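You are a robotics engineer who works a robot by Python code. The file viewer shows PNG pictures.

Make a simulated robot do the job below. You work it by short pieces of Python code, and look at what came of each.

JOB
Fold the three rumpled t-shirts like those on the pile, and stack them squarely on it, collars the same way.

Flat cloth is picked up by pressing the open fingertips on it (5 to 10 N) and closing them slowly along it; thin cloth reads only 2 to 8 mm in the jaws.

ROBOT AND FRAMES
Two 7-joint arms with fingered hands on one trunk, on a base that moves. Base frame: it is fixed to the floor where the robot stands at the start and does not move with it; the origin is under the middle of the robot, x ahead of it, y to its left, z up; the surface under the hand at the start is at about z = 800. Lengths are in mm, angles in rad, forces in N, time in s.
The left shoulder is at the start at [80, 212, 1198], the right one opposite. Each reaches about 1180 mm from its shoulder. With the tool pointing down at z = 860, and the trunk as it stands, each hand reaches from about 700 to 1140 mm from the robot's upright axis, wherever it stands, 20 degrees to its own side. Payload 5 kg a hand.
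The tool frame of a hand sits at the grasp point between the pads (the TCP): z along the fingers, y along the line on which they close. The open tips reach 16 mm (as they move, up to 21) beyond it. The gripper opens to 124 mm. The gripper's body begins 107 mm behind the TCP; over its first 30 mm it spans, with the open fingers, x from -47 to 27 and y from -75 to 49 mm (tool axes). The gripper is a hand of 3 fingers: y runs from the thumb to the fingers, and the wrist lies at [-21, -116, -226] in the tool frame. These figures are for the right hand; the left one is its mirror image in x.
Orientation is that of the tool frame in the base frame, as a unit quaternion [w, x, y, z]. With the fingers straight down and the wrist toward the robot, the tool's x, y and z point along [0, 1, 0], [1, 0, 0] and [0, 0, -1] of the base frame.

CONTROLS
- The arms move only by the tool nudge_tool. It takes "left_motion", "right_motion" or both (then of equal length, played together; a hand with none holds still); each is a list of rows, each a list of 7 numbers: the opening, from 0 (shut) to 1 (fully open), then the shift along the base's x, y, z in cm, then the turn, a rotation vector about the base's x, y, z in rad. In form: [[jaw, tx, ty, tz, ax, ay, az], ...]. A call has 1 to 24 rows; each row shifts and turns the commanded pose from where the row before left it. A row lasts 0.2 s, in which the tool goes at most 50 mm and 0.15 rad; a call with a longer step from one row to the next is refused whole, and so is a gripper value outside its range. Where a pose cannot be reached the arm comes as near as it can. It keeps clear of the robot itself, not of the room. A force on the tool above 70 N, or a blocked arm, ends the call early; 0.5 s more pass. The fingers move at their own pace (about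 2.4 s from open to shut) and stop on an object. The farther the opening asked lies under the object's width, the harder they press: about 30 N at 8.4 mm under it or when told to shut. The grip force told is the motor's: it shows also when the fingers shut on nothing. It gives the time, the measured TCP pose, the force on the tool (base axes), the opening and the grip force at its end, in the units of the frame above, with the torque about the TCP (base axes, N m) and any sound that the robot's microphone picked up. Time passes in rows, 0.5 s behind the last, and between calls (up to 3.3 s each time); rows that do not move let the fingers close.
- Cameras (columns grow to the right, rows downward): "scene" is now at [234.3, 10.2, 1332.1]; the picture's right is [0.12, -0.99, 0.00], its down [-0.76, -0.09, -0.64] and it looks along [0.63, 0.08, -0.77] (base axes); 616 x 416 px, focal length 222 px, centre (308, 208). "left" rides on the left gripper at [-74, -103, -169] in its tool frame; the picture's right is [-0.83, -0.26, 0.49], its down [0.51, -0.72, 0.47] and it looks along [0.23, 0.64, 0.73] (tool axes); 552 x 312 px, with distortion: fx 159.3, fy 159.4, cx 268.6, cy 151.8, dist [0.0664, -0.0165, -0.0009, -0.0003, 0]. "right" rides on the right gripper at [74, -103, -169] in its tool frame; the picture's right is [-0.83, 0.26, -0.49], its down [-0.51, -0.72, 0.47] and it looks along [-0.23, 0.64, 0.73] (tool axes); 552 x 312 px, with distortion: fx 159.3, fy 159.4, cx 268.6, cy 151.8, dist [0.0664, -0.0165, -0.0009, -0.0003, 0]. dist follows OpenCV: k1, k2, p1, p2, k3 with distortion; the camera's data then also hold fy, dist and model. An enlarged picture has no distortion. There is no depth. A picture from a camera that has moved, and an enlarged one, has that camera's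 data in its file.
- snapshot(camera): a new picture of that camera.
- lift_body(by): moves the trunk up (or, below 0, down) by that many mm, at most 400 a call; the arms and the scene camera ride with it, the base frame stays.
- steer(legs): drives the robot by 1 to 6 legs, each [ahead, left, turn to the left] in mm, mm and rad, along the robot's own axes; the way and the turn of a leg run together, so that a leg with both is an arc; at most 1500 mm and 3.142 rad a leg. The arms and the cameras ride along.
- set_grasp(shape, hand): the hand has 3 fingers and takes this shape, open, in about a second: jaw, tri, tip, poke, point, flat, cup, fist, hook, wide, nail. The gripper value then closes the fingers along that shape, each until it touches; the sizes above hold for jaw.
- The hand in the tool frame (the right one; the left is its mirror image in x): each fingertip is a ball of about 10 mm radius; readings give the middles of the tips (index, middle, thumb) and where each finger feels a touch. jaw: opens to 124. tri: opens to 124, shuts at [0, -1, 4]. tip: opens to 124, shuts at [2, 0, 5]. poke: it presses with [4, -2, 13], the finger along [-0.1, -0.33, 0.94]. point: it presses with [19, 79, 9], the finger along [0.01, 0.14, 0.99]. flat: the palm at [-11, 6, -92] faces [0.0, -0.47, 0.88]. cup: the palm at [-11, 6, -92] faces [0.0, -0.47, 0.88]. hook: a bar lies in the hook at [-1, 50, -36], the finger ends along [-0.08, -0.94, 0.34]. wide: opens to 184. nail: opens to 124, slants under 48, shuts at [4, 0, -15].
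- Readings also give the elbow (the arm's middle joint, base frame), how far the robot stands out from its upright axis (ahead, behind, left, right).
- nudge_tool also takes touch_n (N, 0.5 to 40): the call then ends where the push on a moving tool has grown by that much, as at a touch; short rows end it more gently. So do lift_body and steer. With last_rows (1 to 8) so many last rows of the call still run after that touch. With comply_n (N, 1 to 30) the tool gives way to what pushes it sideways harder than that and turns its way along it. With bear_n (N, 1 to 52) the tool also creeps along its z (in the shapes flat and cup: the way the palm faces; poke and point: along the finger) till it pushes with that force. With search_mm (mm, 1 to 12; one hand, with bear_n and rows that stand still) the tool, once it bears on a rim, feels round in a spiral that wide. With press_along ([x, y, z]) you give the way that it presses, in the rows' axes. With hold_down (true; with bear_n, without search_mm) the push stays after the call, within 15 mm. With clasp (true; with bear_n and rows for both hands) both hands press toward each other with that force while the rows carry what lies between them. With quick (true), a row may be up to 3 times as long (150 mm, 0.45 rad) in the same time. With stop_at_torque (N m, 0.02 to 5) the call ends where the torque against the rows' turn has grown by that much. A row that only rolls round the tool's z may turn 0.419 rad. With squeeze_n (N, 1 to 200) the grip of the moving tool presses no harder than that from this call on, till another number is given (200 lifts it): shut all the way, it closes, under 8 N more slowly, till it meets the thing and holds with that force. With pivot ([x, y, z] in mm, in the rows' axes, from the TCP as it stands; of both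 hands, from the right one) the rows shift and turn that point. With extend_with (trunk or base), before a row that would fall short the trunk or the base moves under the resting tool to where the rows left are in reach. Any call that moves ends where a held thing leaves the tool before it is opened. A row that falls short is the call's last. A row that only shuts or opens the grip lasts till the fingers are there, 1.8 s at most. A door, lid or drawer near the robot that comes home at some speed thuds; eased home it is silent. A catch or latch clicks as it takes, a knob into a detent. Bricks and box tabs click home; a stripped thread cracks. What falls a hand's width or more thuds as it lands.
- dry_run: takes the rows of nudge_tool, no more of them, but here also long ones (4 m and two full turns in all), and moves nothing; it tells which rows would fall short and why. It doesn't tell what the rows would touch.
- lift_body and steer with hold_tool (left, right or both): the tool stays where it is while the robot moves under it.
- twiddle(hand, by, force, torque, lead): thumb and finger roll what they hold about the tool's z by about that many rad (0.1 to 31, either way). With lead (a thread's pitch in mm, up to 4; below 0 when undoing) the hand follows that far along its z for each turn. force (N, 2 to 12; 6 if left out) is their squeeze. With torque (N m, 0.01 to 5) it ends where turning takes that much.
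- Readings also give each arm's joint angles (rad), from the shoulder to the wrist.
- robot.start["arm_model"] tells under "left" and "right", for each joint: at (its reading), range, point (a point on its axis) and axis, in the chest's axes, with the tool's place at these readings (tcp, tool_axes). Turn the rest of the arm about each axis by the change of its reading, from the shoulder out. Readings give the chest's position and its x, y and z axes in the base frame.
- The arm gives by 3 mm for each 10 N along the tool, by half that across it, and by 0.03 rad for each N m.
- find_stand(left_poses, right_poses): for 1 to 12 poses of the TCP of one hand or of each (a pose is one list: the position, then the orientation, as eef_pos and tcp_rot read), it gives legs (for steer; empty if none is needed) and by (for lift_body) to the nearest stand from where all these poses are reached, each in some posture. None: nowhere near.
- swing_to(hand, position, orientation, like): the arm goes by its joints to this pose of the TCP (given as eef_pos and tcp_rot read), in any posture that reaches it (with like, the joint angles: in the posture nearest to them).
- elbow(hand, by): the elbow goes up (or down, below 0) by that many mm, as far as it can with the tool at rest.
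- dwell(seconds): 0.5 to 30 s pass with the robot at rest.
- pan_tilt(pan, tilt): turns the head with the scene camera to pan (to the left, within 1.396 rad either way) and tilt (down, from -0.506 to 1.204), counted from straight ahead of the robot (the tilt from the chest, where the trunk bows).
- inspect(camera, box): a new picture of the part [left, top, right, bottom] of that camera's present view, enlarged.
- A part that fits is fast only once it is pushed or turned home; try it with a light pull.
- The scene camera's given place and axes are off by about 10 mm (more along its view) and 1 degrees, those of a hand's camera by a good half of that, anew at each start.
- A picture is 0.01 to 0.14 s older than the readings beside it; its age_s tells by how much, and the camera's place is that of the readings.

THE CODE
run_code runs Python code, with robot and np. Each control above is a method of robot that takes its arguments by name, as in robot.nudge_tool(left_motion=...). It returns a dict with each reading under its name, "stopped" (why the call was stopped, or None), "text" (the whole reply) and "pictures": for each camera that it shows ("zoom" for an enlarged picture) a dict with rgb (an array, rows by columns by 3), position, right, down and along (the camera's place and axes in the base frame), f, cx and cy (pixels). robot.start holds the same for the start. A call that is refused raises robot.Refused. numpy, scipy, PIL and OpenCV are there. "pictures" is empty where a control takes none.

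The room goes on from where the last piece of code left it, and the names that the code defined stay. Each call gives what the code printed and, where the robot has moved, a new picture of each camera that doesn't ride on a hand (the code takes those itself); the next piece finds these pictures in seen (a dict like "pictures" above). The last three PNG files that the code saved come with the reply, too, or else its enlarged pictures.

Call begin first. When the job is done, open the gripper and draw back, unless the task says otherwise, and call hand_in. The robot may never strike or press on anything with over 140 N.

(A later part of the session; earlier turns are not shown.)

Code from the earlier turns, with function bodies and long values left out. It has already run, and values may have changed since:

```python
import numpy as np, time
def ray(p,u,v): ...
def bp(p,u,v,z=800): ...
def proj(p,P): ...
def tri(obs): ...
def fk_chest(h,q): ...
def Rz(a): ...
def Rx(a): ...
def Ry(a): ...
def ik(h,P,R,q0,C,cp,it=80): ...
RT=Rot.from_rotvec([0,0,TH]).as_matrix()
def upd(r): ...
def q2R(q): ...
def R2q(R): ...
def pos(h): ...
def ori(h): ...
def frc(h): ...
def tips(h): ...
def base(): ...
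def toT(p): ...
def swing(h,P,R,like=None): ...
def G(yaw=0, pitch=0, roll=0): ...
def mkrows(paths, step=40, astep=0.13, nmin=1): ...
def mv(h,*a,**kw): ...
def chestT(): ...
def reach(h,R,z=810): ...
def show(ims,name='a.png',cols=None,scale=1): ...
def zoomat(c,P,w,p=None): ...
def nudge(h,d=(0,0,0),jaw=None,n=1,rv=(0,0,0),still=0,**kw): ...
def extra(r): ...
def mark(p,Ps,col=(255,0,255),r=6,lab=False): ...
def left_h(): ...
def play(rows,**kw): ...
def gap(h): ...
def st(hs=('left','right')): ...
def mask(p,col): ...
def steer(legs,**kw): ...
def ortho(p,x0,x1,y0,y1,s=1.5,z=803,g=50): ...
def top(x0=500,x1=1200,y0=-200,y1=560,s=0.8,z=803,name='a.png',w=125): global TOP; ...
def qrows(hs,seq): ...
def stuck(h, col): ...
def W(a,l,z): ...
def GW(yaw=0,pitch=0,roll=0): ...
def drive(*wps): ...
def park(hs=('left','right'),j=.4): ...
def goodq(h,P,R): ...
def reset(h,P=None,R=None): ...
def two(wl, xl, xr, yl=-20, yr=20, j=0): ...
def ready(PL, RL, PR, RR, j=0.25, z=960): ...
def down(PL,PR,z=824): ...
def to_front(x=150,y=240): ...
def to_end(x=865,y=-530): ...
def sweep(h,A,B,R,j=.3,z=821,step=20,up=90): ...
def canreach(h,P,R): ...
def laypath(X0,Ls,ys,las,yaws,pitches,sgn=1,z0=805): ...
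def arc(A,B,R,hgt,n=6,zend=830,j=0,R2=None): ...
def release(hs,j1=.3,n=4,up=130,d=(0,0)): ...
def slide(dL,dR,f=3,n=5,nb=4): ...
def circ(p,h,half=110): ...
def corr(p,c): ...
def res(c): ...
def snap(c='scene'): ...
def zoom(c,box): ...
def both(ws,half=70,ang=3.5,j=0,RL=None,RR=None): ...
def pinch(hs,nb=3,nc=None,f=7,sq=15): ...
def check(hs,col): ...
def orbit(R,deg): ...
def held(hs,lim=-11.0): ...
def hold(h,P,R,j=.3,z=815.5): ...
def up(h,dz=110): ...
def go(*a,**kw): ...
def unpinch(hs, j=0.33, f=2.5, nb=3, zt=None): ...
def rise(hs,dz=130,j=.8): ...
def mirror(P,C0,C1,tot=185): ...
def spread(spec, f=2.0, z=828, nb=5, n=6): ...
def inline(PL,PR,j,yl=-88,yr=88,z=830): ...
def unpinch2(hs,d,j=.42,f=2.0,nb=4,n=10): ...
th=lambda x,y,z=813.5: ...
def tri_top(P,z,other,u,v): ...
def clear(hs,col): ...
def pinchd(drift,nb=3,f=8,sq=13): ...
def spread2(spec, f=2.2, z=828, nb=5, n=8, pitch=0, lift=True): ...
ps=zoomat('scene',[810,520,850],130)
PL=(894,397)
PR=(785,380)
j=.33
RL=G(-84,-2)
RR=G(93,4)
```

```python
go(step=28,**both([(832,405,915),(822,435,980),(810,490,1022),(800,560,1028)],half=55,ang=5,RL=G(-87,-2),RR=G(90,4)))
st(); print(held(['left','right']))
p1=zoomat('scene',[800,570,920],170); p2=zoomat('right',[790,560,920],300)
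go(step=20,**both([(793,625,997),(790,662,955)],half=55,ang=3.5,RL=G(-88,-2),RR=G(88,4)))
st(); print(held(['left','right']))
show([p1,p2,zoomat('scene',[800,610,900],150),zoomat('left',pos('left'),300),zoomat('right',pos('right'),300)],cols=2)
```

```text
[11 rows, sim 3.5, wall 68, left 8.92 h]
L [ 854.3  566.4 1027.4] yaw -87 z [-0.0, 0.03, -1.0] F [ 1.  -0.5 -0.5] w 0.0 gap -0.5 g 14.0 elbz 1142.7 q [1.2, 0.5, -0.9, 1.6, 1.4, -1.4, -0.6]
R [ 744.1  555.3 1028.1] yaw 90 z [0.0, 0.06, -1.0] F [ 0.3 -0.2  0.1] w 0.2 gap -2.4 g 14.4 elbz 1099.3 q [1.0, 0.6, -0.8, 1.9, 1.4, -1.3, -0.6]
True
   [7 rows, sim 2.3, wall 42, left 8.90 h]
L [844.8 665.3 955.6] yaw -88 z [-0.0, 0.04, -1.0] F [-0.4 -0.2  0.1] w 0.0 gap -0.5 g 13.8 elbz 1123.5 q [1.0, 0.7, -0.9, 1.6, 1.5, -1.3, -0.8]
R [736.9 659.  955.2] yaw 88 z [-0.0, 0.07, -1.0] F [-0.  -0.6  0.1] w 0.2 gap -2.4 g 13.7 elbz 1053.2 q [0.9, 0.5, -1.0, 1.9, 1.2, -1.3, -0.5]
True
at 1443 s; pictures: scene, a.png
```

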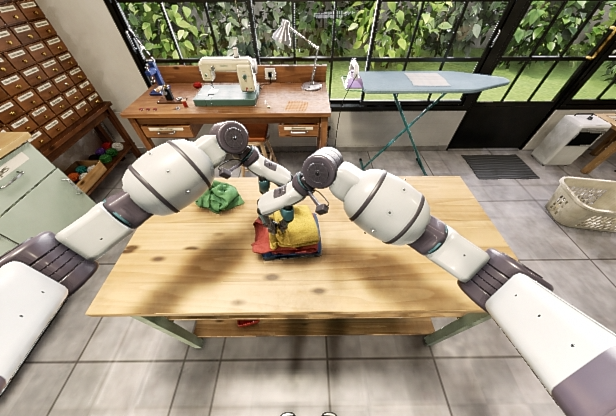

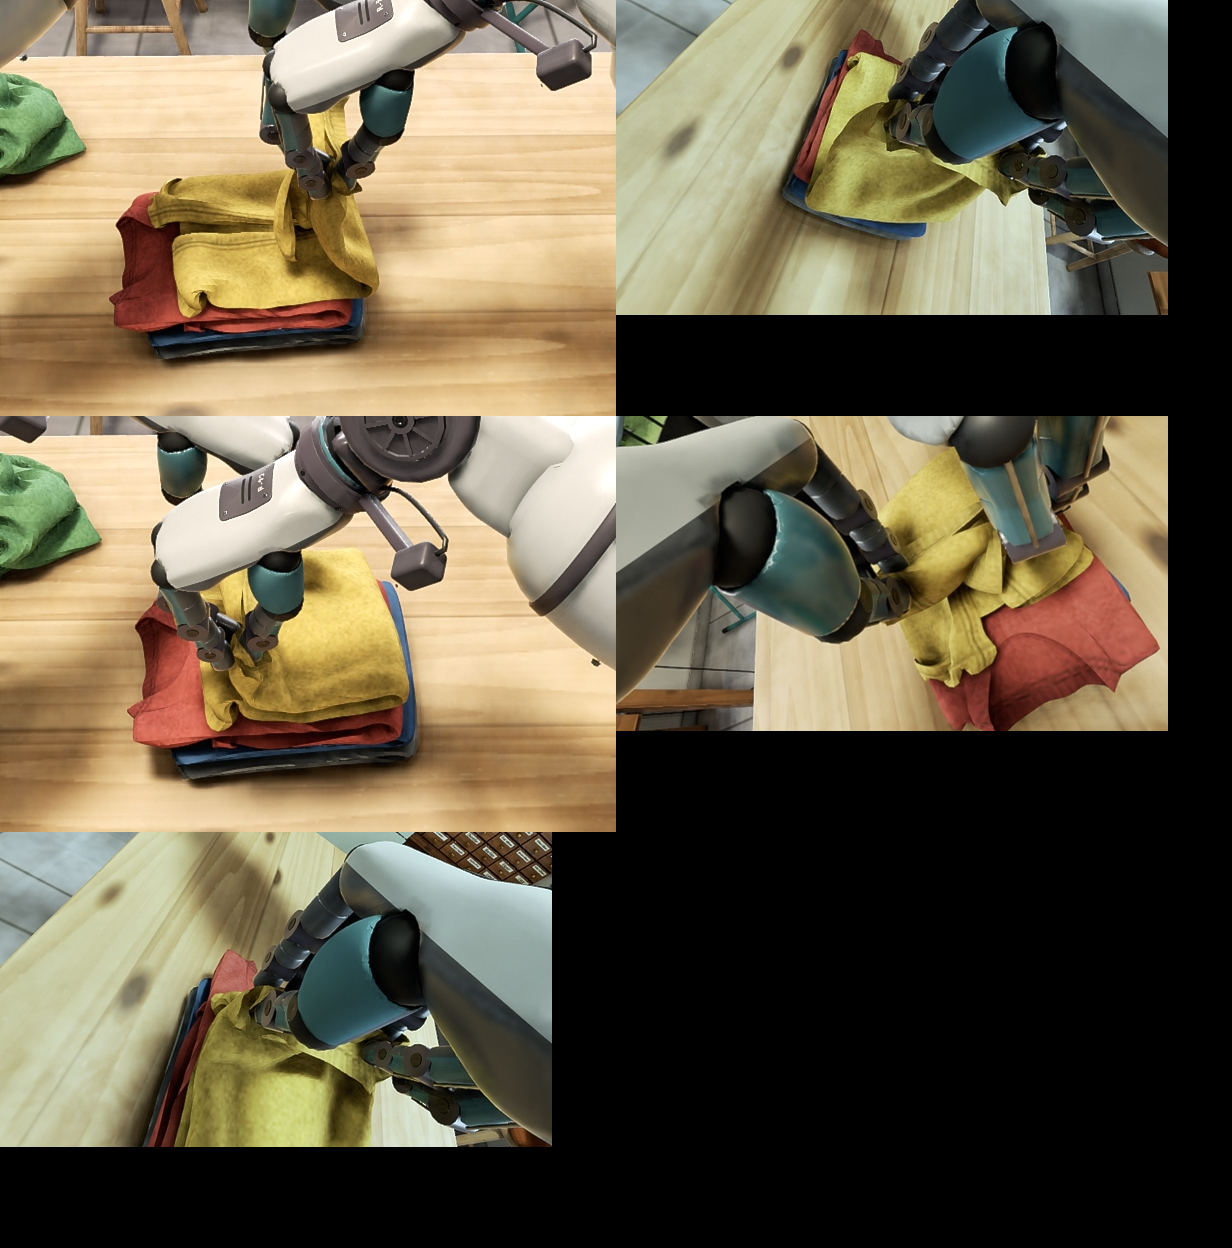

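```python
top(660,960,480,800,0.4,885)
```

```text
top: X=960-0.40*row, Y=800-0.40*col
at 1443 s; pictures: a.png
```

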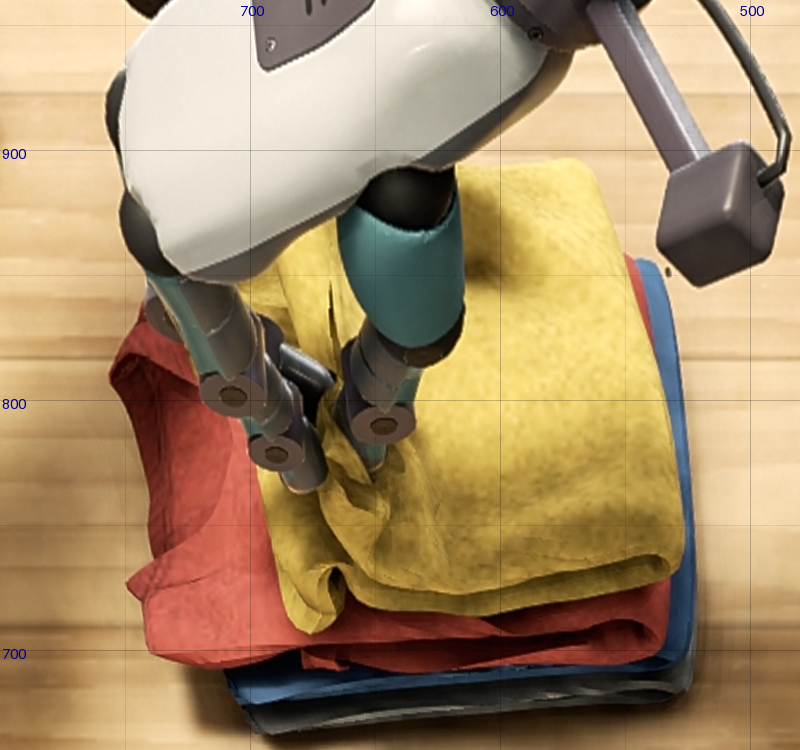

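```python
go(step=14,L=[([845,673,938],None,0),([845,677,922],None,0)],R=[([736,668,938],None,0),([736,673,922],None,0)]); st()
p1=zoomat('scene',[800,630,900],130)
release(['left','right'],j1=.28,n=5)
print(check(['left','right'],'yellow'))
show([p1,zoomat('scene',[800,630,900],130),zoomat('left',pos('left'),300),zoomat('right',pos('right'),300)],'b.png',cols=2)
```

```text
[4 rows, sim 1.9, wall 52, left 8.87 h]
L [845.2 675.4 920.8] yaw -88 z [-0.0, 0.04, -1.0] F [-0.6 -0.2 -1.7] w 0.0 gap -0.5 g 14.1 elbz 1110.0 q [1.0, 0.7, -0.9, 1.6, 1.4, -1.3, -0.9]
R [736.5 672.3 922.2] yaw 88 z [-0.0, 0.07, -1.0] F [0.2 1.2 0.7] w 0.2 gap -2.4 g 13.9 elbz 1039.6 q [0.9, 0.4, -1.0, 1.8, 1.2, -1.2, -0.5]
   [11 rows, sim 4.5, wall 61, left 8.85 h]
True
at 1449 s; pictures: scene, b.png
```

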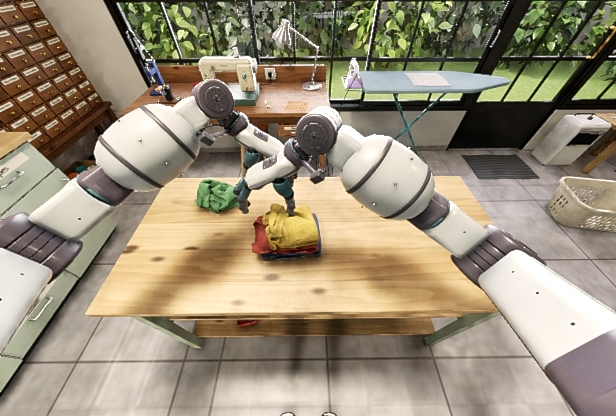

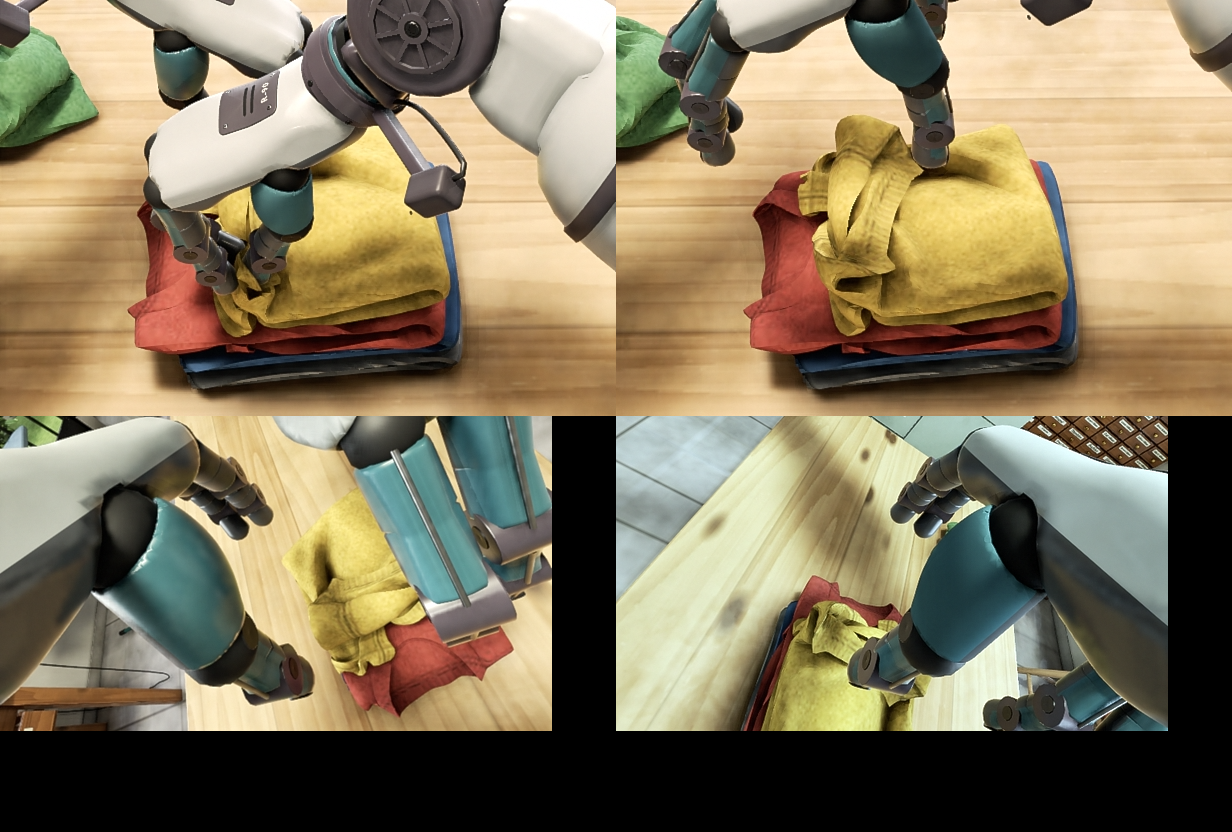

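```python
go(step=48,L=[([800,900,1080],G(-40),.8)],R=[([740,470,1060],G(80),.8)])
top(660,960,480,800,0.4,910)
ps=zoomat('scene',[800,660,910],70); pr=zoomat('right',[800,660,910],150)
show([ps,pr],'b.png',cols=1,scale=1.5)
```

```text
[7 rows, sim 2.6, wall 3, left 8.84 h]
top: X=960-0.40*row, Y=800-0.40*col
at 1452 s; pictures: scene, a.png, b.png
```

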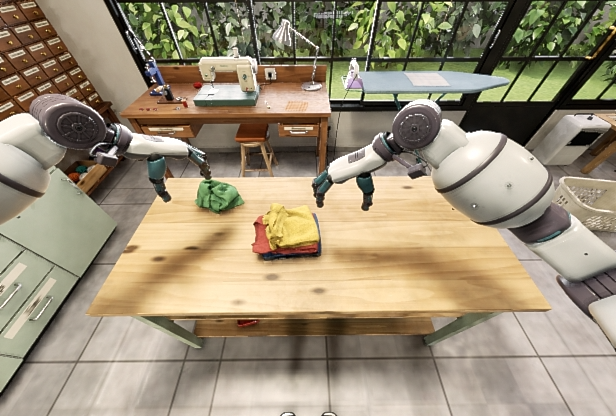

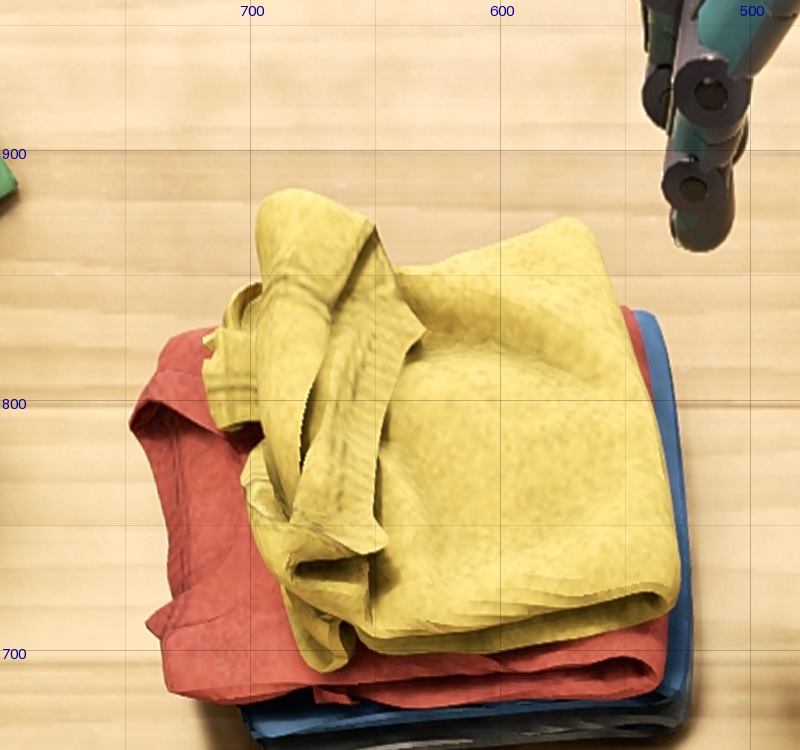

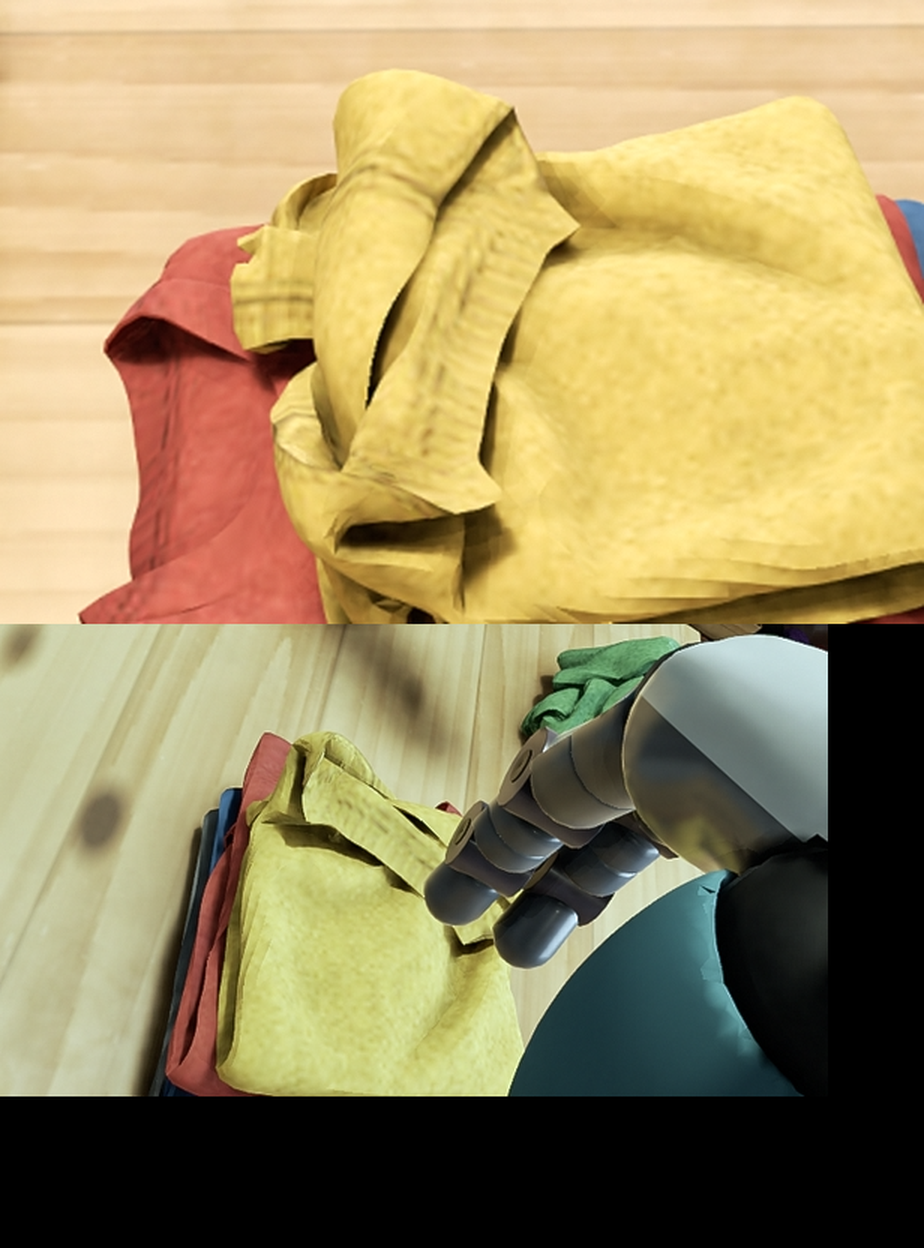

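```python
for a,b in [((497,505),(308,822)),((578,228),(467,944)),((345,470),(322,762)),((463,600),(247,826))]:
    print(tri([(ps,a[0]/1.5,a[1]/1.5),(pr,b[0]/1.5,(b[1]-624)/1.5)]))
print(tri_top((722,530),910,pr,228/1.5,(1085-624)/1.5))
mv('left',([790,820,990],G(-88,10),.9),step=48)
pl=zoomat('left',[790,690,900],150); show([pl],scale=2)
```

```text
(array([737.5, 645.4, 918.3]), [1.8, 1.8])
(array([841.6, 632.5, 895.4]), [1.6, 1.6])
(array([738.2, 679.4, 926.8]), [1.7, 1.7])
(array([719.8, 652.1, 895. ]), [3.6, 3.6])
(array([741.8, 528.3, 879.1]), 0.7)
   [7 rows, sim 2.5, wall 4, left 8.84 h]
at 1454 s; pictures: scene, a.png
```

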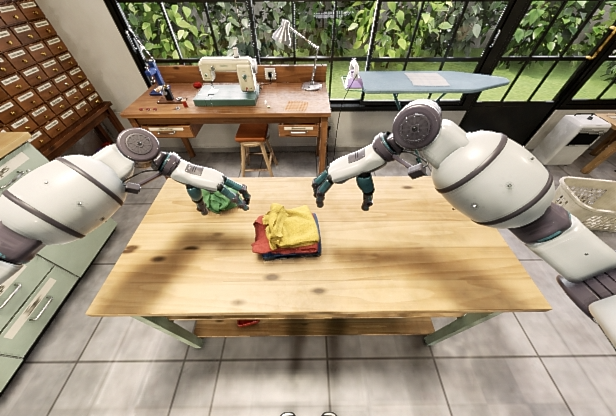

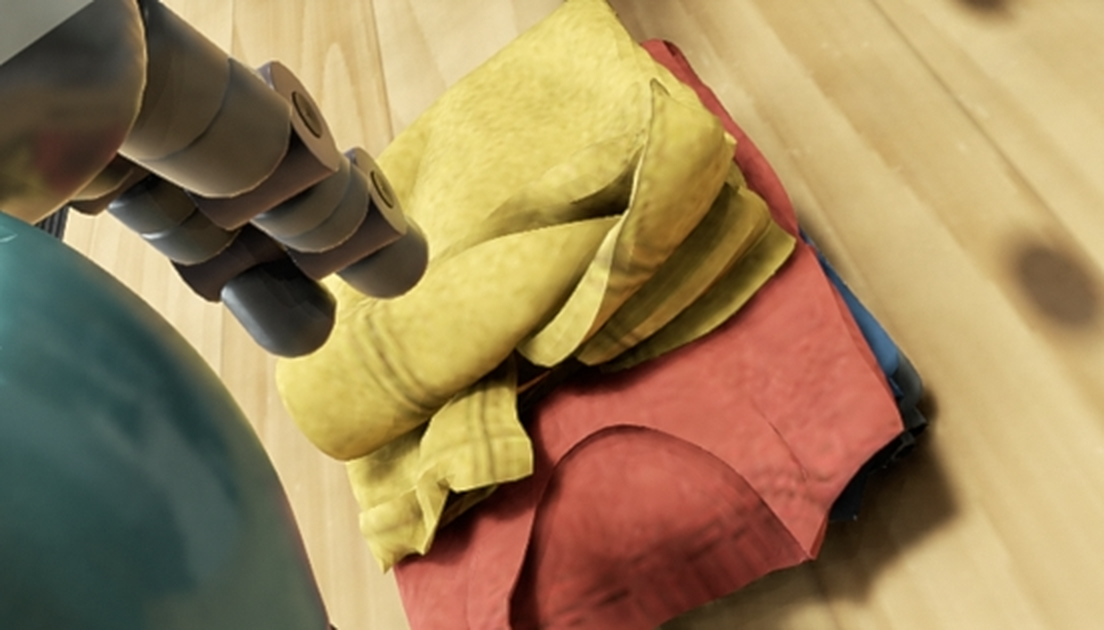

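```python
mv('right',([720,250,1080],G(40),.8),step=48)
R_=G(-88,-2); j=.7
mv('left',([772,662,990],R_,j),([772,662,945],R_,j),step=40)
t=np.array(tips('left')); off=t[:2].mean(0)-pos('left'); print(t,off)
def FP(x,y,z): return np.array([x,y,z])-off
mv('left',(FP(775,610,902),R_,j),step=15); st(['left'])
mv('left',(FP(775,655,903),R_,j),(FP(775,672,914),R_,j),step=14); st(['left']); print(np.array(tips('left')))
show([zoomat('scene',[800,660,910],100),zoomat('left',[790,660,910],220)])
```

```text
[6 rows, sim 2.2, wall 3, left 8.83 h]
   [6 rows, sim 1.8, wall 3, left 8.82 h]
[[766.  608.2 938. ]
 [789.6 608.7 937.6]
 [771.3 715.9 943.8]] [  5.2 -52.7  -7.2]
   [3 rows, sim 1.0, wall 8, left 8.82 h]
L [768.7 663.5 910.1] yaw -88 z [-0.0, 0.03, -1.0] F [-0.4  0.6 -0.4] w 89.8 gap 87.6 g 0.0 elbz 1101.9 q [0.9, 0.7, -0.9, 1.8, 1.4, -1.2, -0.7]
   [6 rows, sim 1.8, wall 71, left 8.80 h]
L [771.8 725.  920.5] yaw -88 z [0.01, 0.04, -1.0] F [-0.5  0.2  0.7] w 89.7 gap 87.6 g 0.0 elbz 1123.7 q [0.9, 0.8, -0.9, 1.8, 1.5, -1.2, -0.8]
[[765.7 672.  913.5]
 [789.8 672.8 913.4]
 [770.  779.7 919.2]]
at 1461 s; pictures: scene, a.png
```

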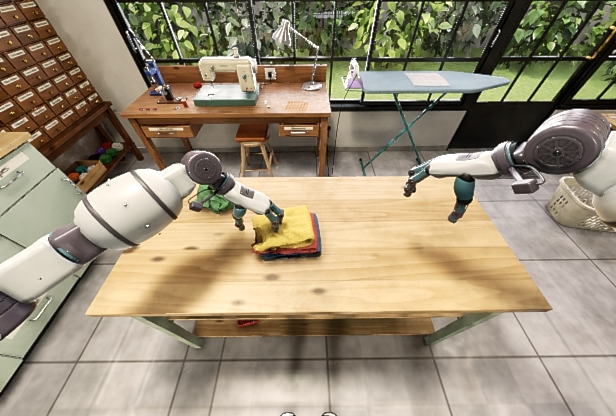

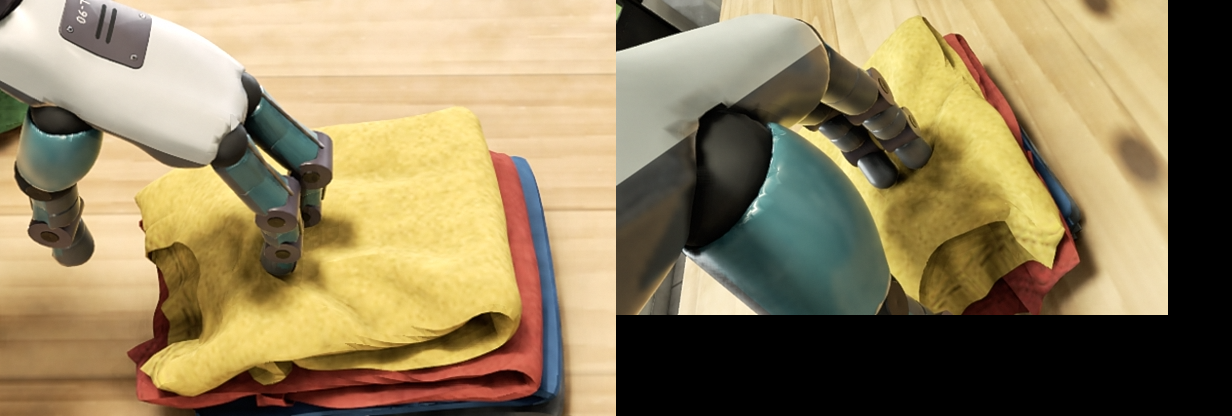

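```python
mv('left',(pos('left')+[0,-3,90],None,None),step=30)
mv('left',([800,900,1080],G(-40),.8),step=48)
top(660,960,480,800,0.4,895)
ps=zoomat('scene',[800,640,880],90)
mv('right',([740,430,1000],G(80,10),.9),step=48)
pr=zoomat('right',[800,600,870],200)
show([ps,pr],'b.png',cols=1,scale=1.5)
```

```text
[4 rows, sim 1.7, wall 31, left 8.79 h]
   [7 rows, sim 2.4, wall 3, left 8.79 h]
top: X=960-0.40*row, Y=800-0.40*col
   [6 rows, sim 1.7, wall 2, left 8.79 h]
at 1467 s; pictures: scene, a.png, b.png
```

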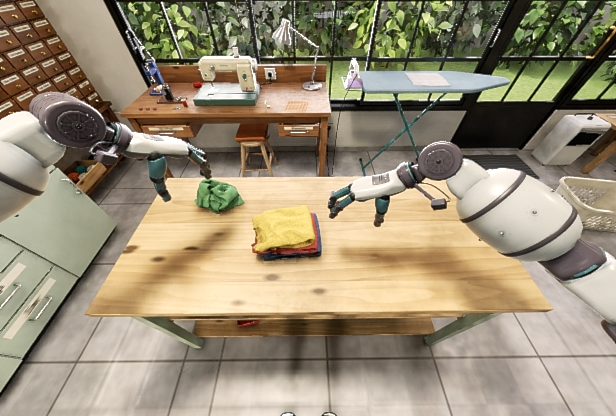

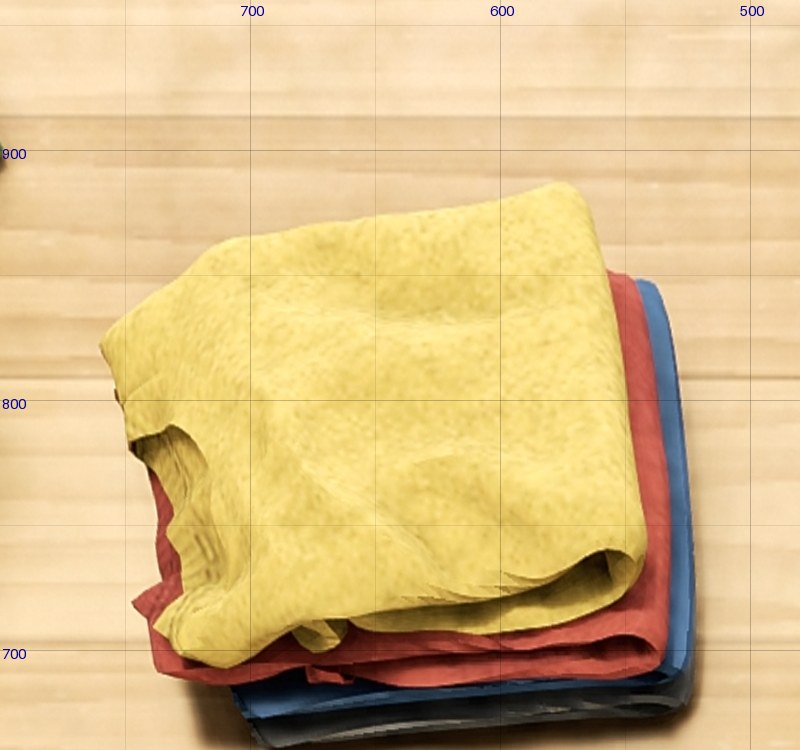

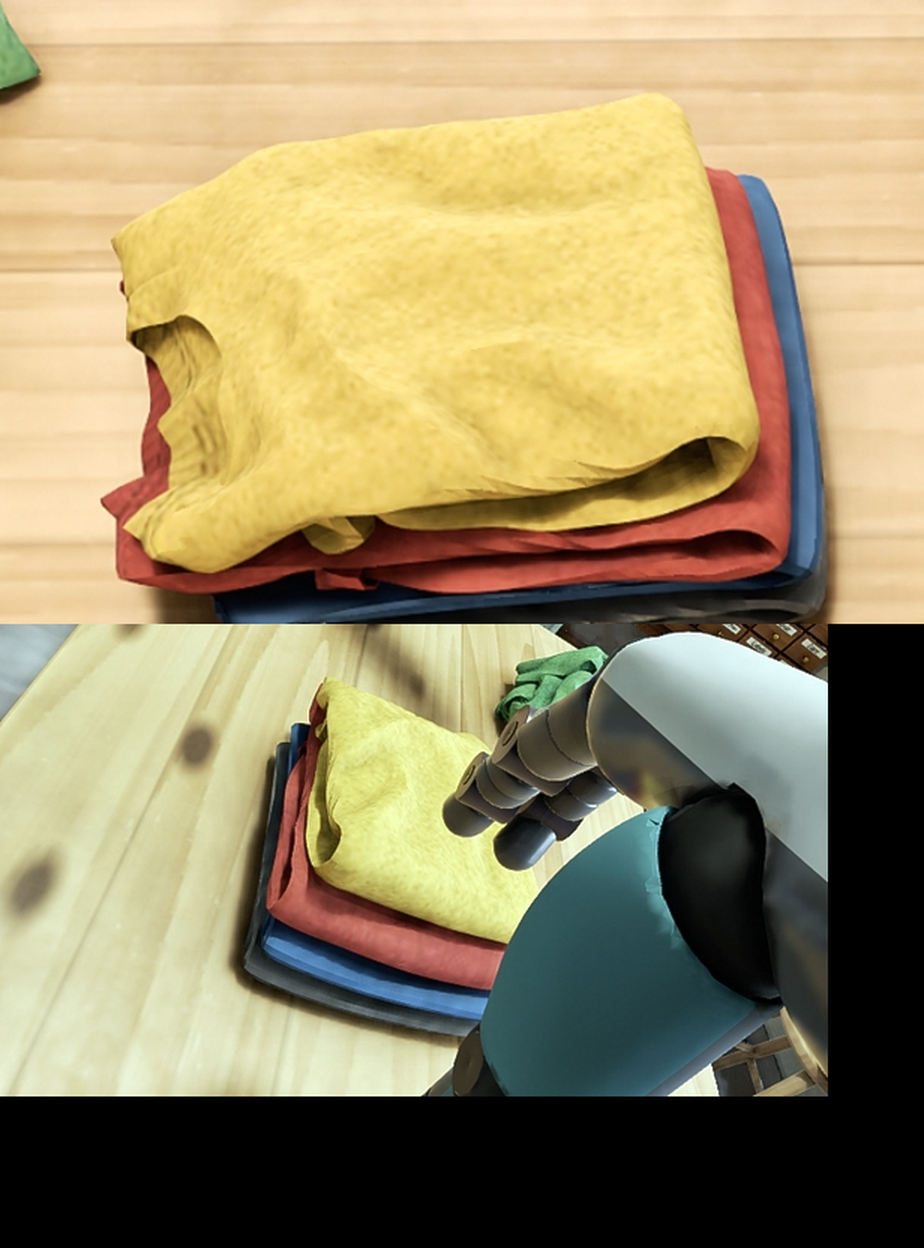

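```python
top(680,940,480,780,0.3,830,name='a.png')
mv('right',([812,440,930],G(2,0,35),.8),step=48)
q,e,el=goodq('right',pos('right'),ori('right')); print(q,e); st(['right'])
mv('right',([812,470,860],None,.8),([812,495,832],None,.8),step=30); st(['right']); print(np.array(tips('right')))
show([zoomat('scene',[810,540,850],100),zoomat('right',[810,530,830],240)],'b.png')
```

```text
top: X=940-0.30*row, Y=780-0.30*col
   [12 rows, sim 3.5, wall 4, left 8.77 h]
[ 0.5  0.8 -0.6  2.   0.8 -0.9  0.9] 1.65623483737225e-05
R [812.2 441.6 929. ] yaw 2 z [-0.01, 0.57, -0.82] F [ 0.2 -0.4  0.2] w 98.9 gap 99.5 g 0.1 elbz 1017.0 q [0.5, 0.7, -0.5, 2.0, 0.8, -1.0, 0.8]
   [5 rows, sim 1.5, wall 2, left 8.77 h]
R [810.5 494.5 833.3] yaw 2 z [-0.01, 0.57, -0.82] F [-0.3  0.7  0.1] w 98.9 gap 99.5 g 0.0 elbz 978.2 q [0.4, 0.6, -0.6, 1.8, 0.7, -0.8, 0.8]
[[868.8 507.  834.8]
 [870.6 486.8 820.3]
 [749.6 495.  829. ]]
at 1472 s; pictures: scene, a.png, b.png
```

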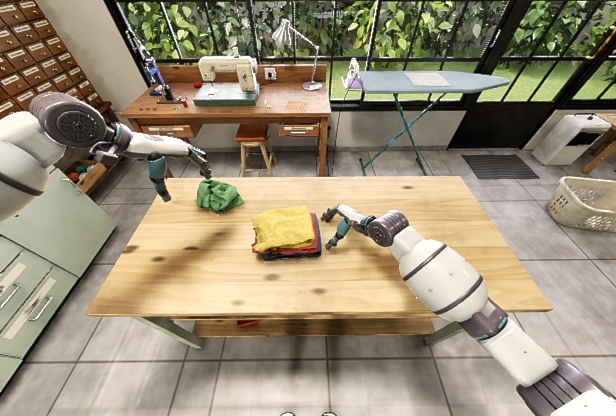

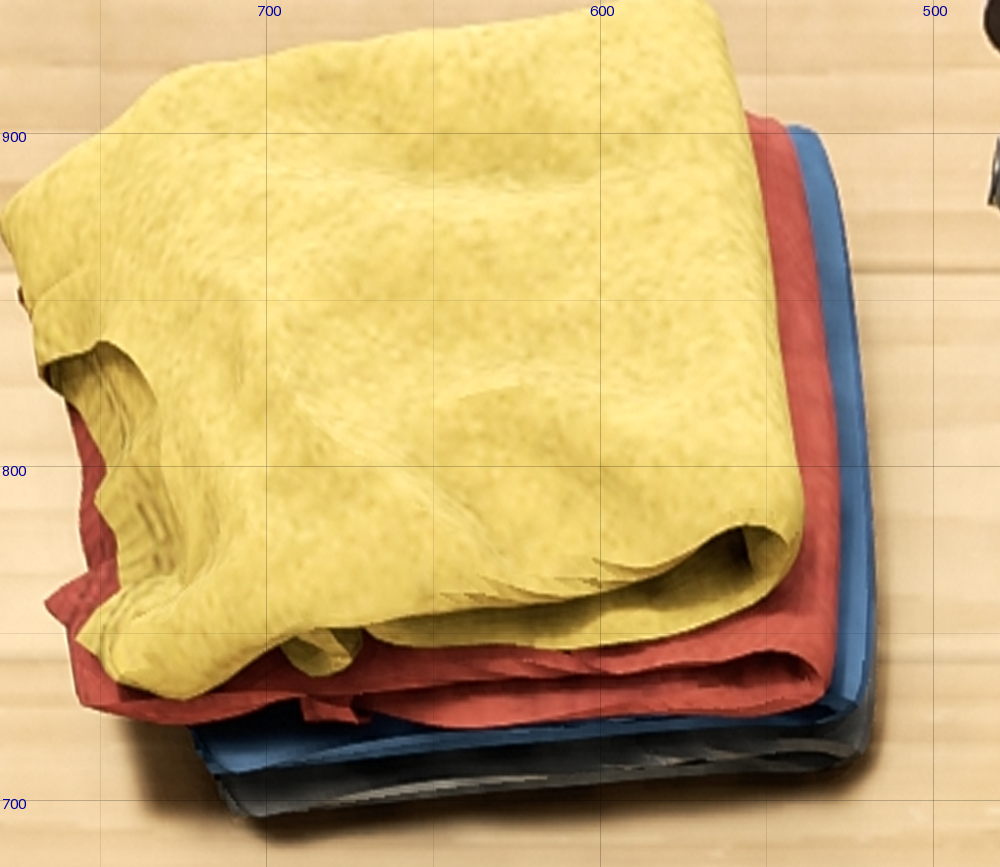

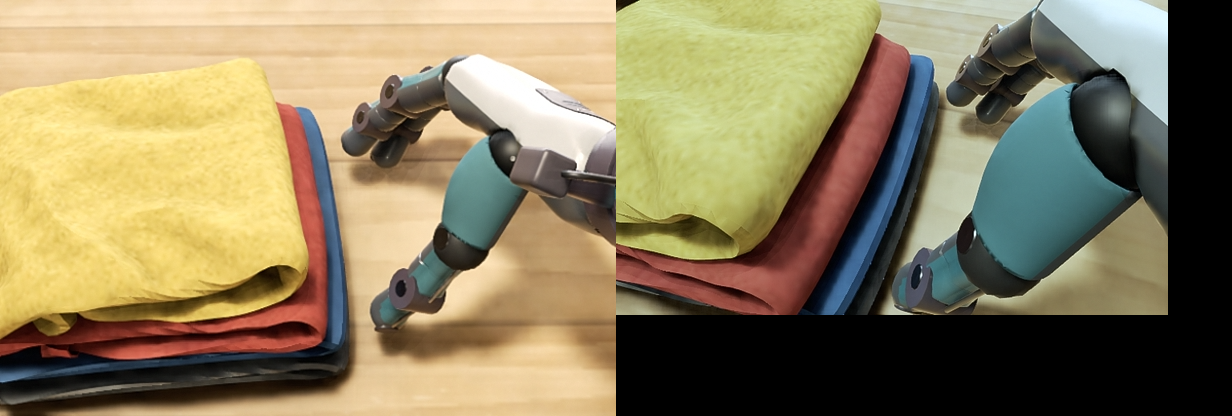

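```python
mv('right',([811,507,830],G(0.7,0,35),.8),step=8); print(np.array(tips('right')))
R_=G(-5); j=.55
mv('left',([797,720,1020],R_,j),([797,645,960],R_,j),step=48); st(['left'])
mv('left',([797,645,912],R_,j),step=25)
v=[float(a) for a in RT@np.array([3,-18,0.])/10/6]
r=play({'left':[[j,0,0,0,0,0,0]]*9},bear_n=3.5); st()
r=play({'left':[[j,0,0,0,0,0,0]]*2+[[j]+v+[0,0,float(np.radians(-3.5/6))]]*6},bear_n=3.5); st()
show([zoomat('scene',[810,600,870],130),zoomat('right',[810,560,850],240)],'b.png')
```

```text
[2 rows, sim 0.9, wall 1, left 8.76 h]
[[870.9 517.  829.9]
 [872.1 496.7 815.4]
 [751.5 508.  825.3]]
   [8 rows, sim 2.6, wall 3, left 8.76 h]
L [795.9 644.1 958.9] yaw -5 z [0.0, 0.0, -1.0] F [ 0.3 -0.4  0.5] w 67.3 gap 69.6 g 0.0 elbz 1076.8 q [0.9, 0.7, -1.0, 2.1, 0.4, -1.5, 1.0]
   [2 rows, sim 1.0, wall 9, left 8.75 h]
   [9 rows, sim 2.1, wall 38, left 8.74 h]
L [797.3 645.6 900.2] yaw -5 z [0.0, 0.0, -1.0] F [-0.7  0.8  0.4] w 67.7 gap 69.6 g 0.1 elbz 1057.2 q [0.8, 0.7, -1.0, 2.0, 0.4, -1.4, 1.0]
R [812.2 505.9 829.1] yaw 0 z [-0.01, 0.57, -0.82] F [-0.3  1.  -0.8] w 98.9 gap 99.5 g 0.1 elbz 972.0 q [0.4, 0.6, -0.6, 1.8, 0.6, -0.9, 0.8]
   [8 rows, sim 2.1, wall 74, left 8.72 h]
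L [800.1 627.1 891.1] yaw -9 z [-0.0, -0.0, -1.0] F [-0.8 -0.3  0.8] w 67.8 gap 69.6 g 0.0 elbz 1051.5 q [0.8, 0.6, -1.0, 2.0, 0.4, -1.4, 0.9]
R [812.3 506.  829.4] yaw 0 z [-0.01, 0.57, -0.82] F [0.5 0.7 0.3] w 98.9 gap 99.5 g 0.1 elbz 972.0 q [0.4, 0.6, -0.6, 1.8, 0.6, -0.9, 0.8]
at 1480 s; pictures: scene, b.png
```

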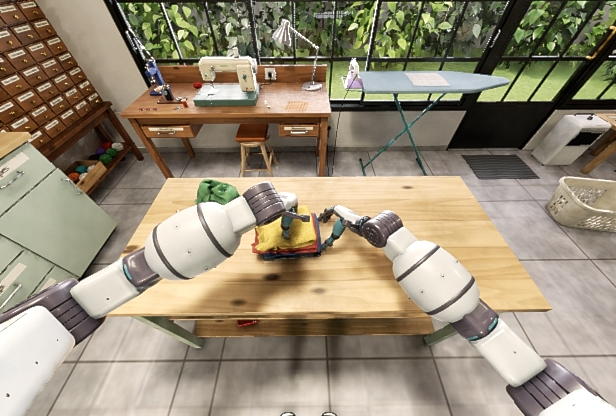

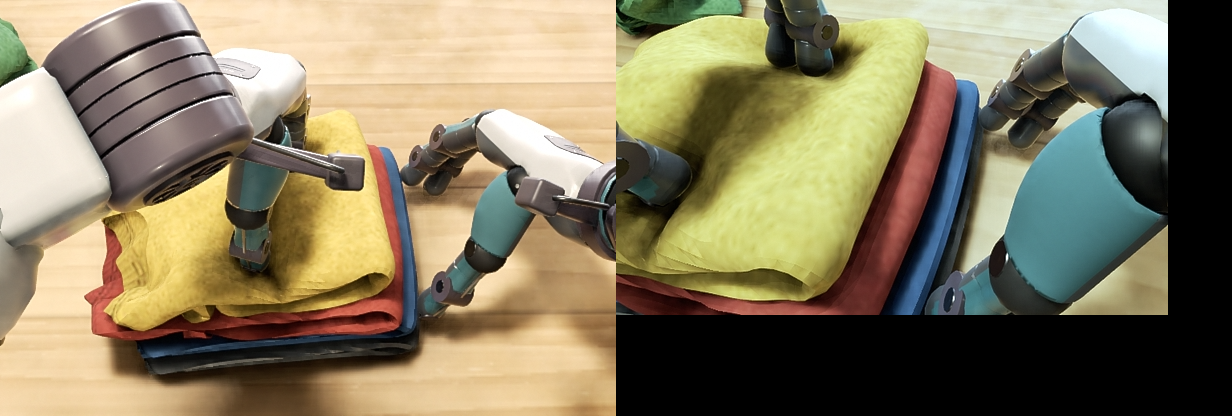

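```python
mv('left',(pos('left')+[0,0,-9],None,j),step=5)
r=play({'left':[[j,0,0,0,0,0,0]]*8},bear_n=3.5); st()
v=[float(a) for a in RT@np.array([2,-15,0.])/10/5]
r=play({'left':[[j,0,0,0,0,0,0]]*1+[[j]+v+[0,0,float(np.radians(-2/5))]]*5+[[j,0,0,0,0,0,0]]},bear_n=3.5); st()
show([zoomat('scene',[810,600,870],130),zoomat('right',[810,560,850],240)],'b.png')
```

```text
[2 rows, sim 1.0, wall 25, left 8.71 h]
   [8 rows, sim 1.9, wall 55, left 8.70 h]
L [800.5 627.7 882.3] yaw -8 z [-0.0, -0.0, -1.0] F [-0.2 -0.1  3.8] w 68.7 gap 69.4 g 0.0 elbz 1047.9 q [0.8, 0.6, -1.0, 2.0, 0.4, -1.4, 0.9]
R [812.1 505.9 829.4] yaw 0 z [-0.01, 0.57, -0.82] F [-0.4 -0.1 -0.3] w 98.9 gap 99.5 g 0.1 elbz 972.0 q [0.4, 0.6, -0.6, 1.8, 0.6, -0.9, 0.8]
   [7 rows, sim 2.0, wall 70, left 8.68 h]
L [802.1 612.4 880.4] yaw -11 z [-0.0, 0.0, -1.0] F [-0.4  1.2  2.6] w 68.6 gap 69.1 g 0.0 elbz 1047.9 q [0.8, 0.6, -1.0, 2.0, 0.4, -1.4, 0.9]
R [812.1 506.  829.5] yaw 0 z [-0.01, 0.57, -0.82] F [-0.4  0.8  0.1] w 98.9 gap 99.5 g 0.1 elbz 972.0 q [0.4, 0.6, -0.6, 1.8, 0.6, -0.9, 0.8]
at 1485 s; pictures: scene, b.png
```

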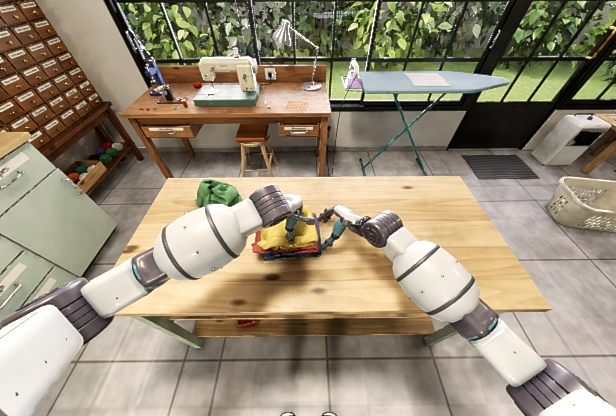

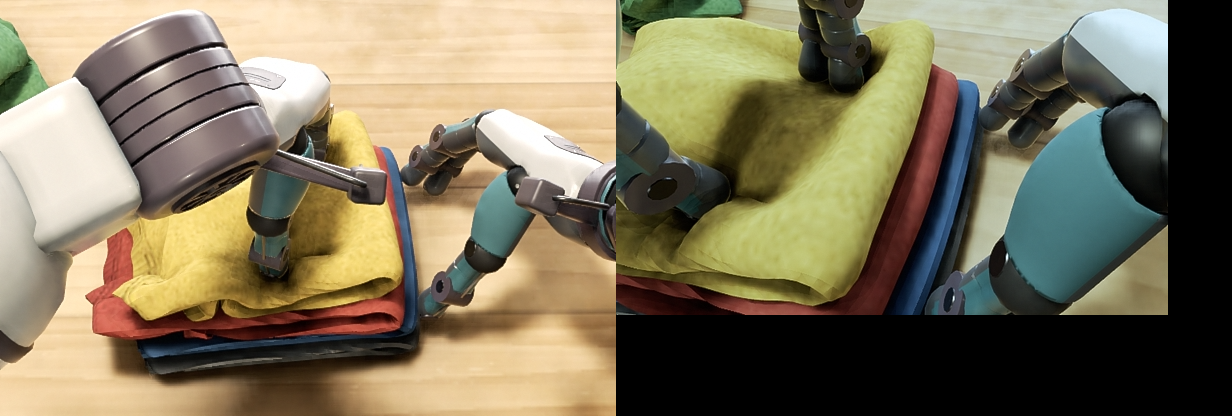

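```python
go(L=[(pos('left')+[0,0,90],None,None)],R=[(pos('right')+[0,-50,15],None,None)],step=25)
go(L=[([800,900,1080],G(-40),.8)],R=[([760,300,1060],G(25),.8)],step=48)
top(660,960,480,800,0.4,895)
ps=zoomat('scene',[800,640,880],90); show([ps],'b.png',scale=1.5)
```

```text
[4 rows, sim 1.4, wall 36, left 8.66 h]
   [7 rows, sim 2.6, wall 9, left 8.66 h]
top: X=960-0.40*row, Y=800-0.40*col
at 1489 s; pictures: scene, a.png, b.png
```

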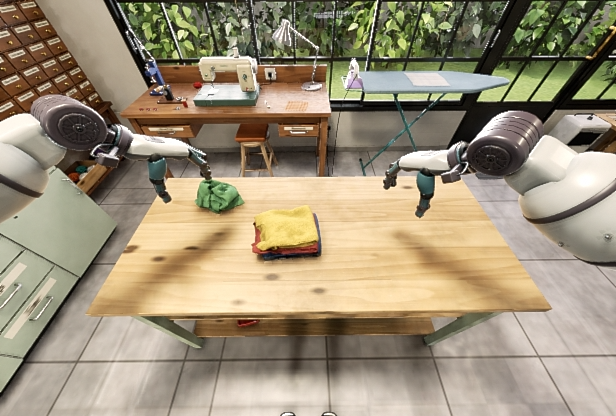

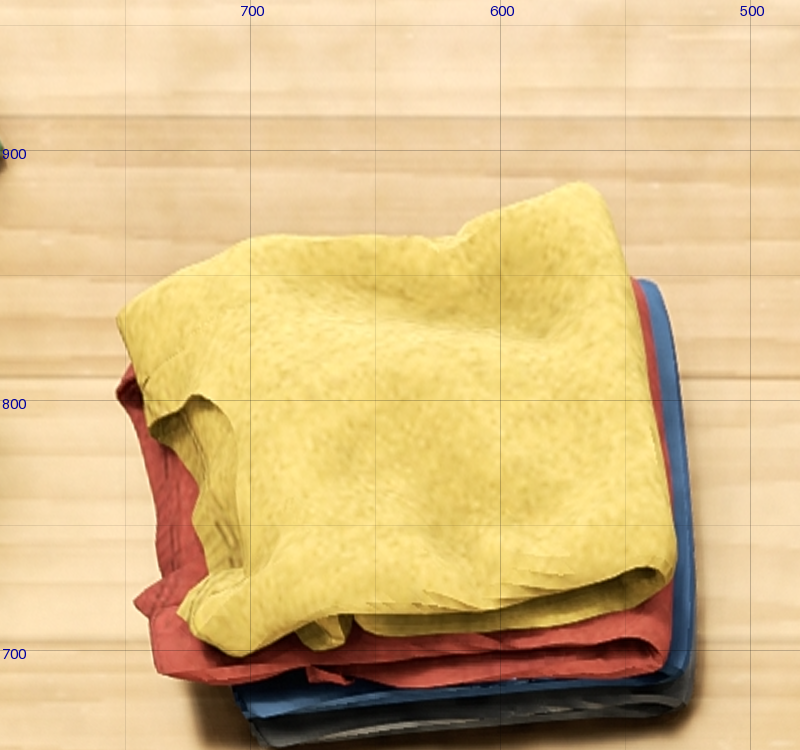

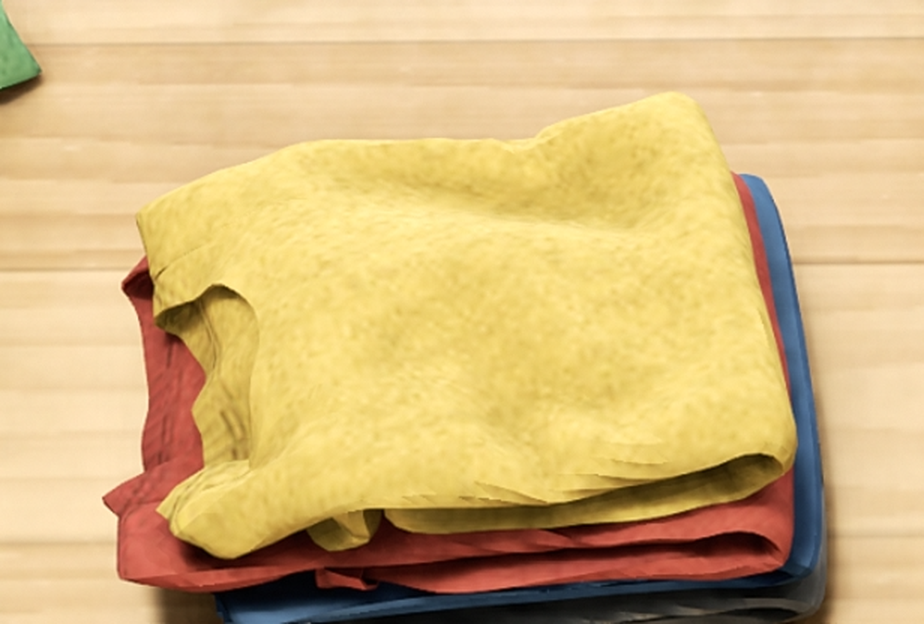

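```python
go(L=[([760,950,1100],G(-25),.8)],R=[([720,200,1100],G(25),.8)],step=48)
drive((190,950,0)); 
top(850,1150,780,1120,0.35,825)
ps=zoomat('scene',[1000,945,830],75); show([ps],'b.png',scale=1.7)
```

```text
   [3 rows, sim 1.8, wall 2, left 8.65 h]
   [steer sim 4.3 wall 5] [186.8 948.7  -0.2]
top: X=1150-0.35*row, Y=1120-0.35*col
at 1495 s; pictures: scene, a.png, b.png
```

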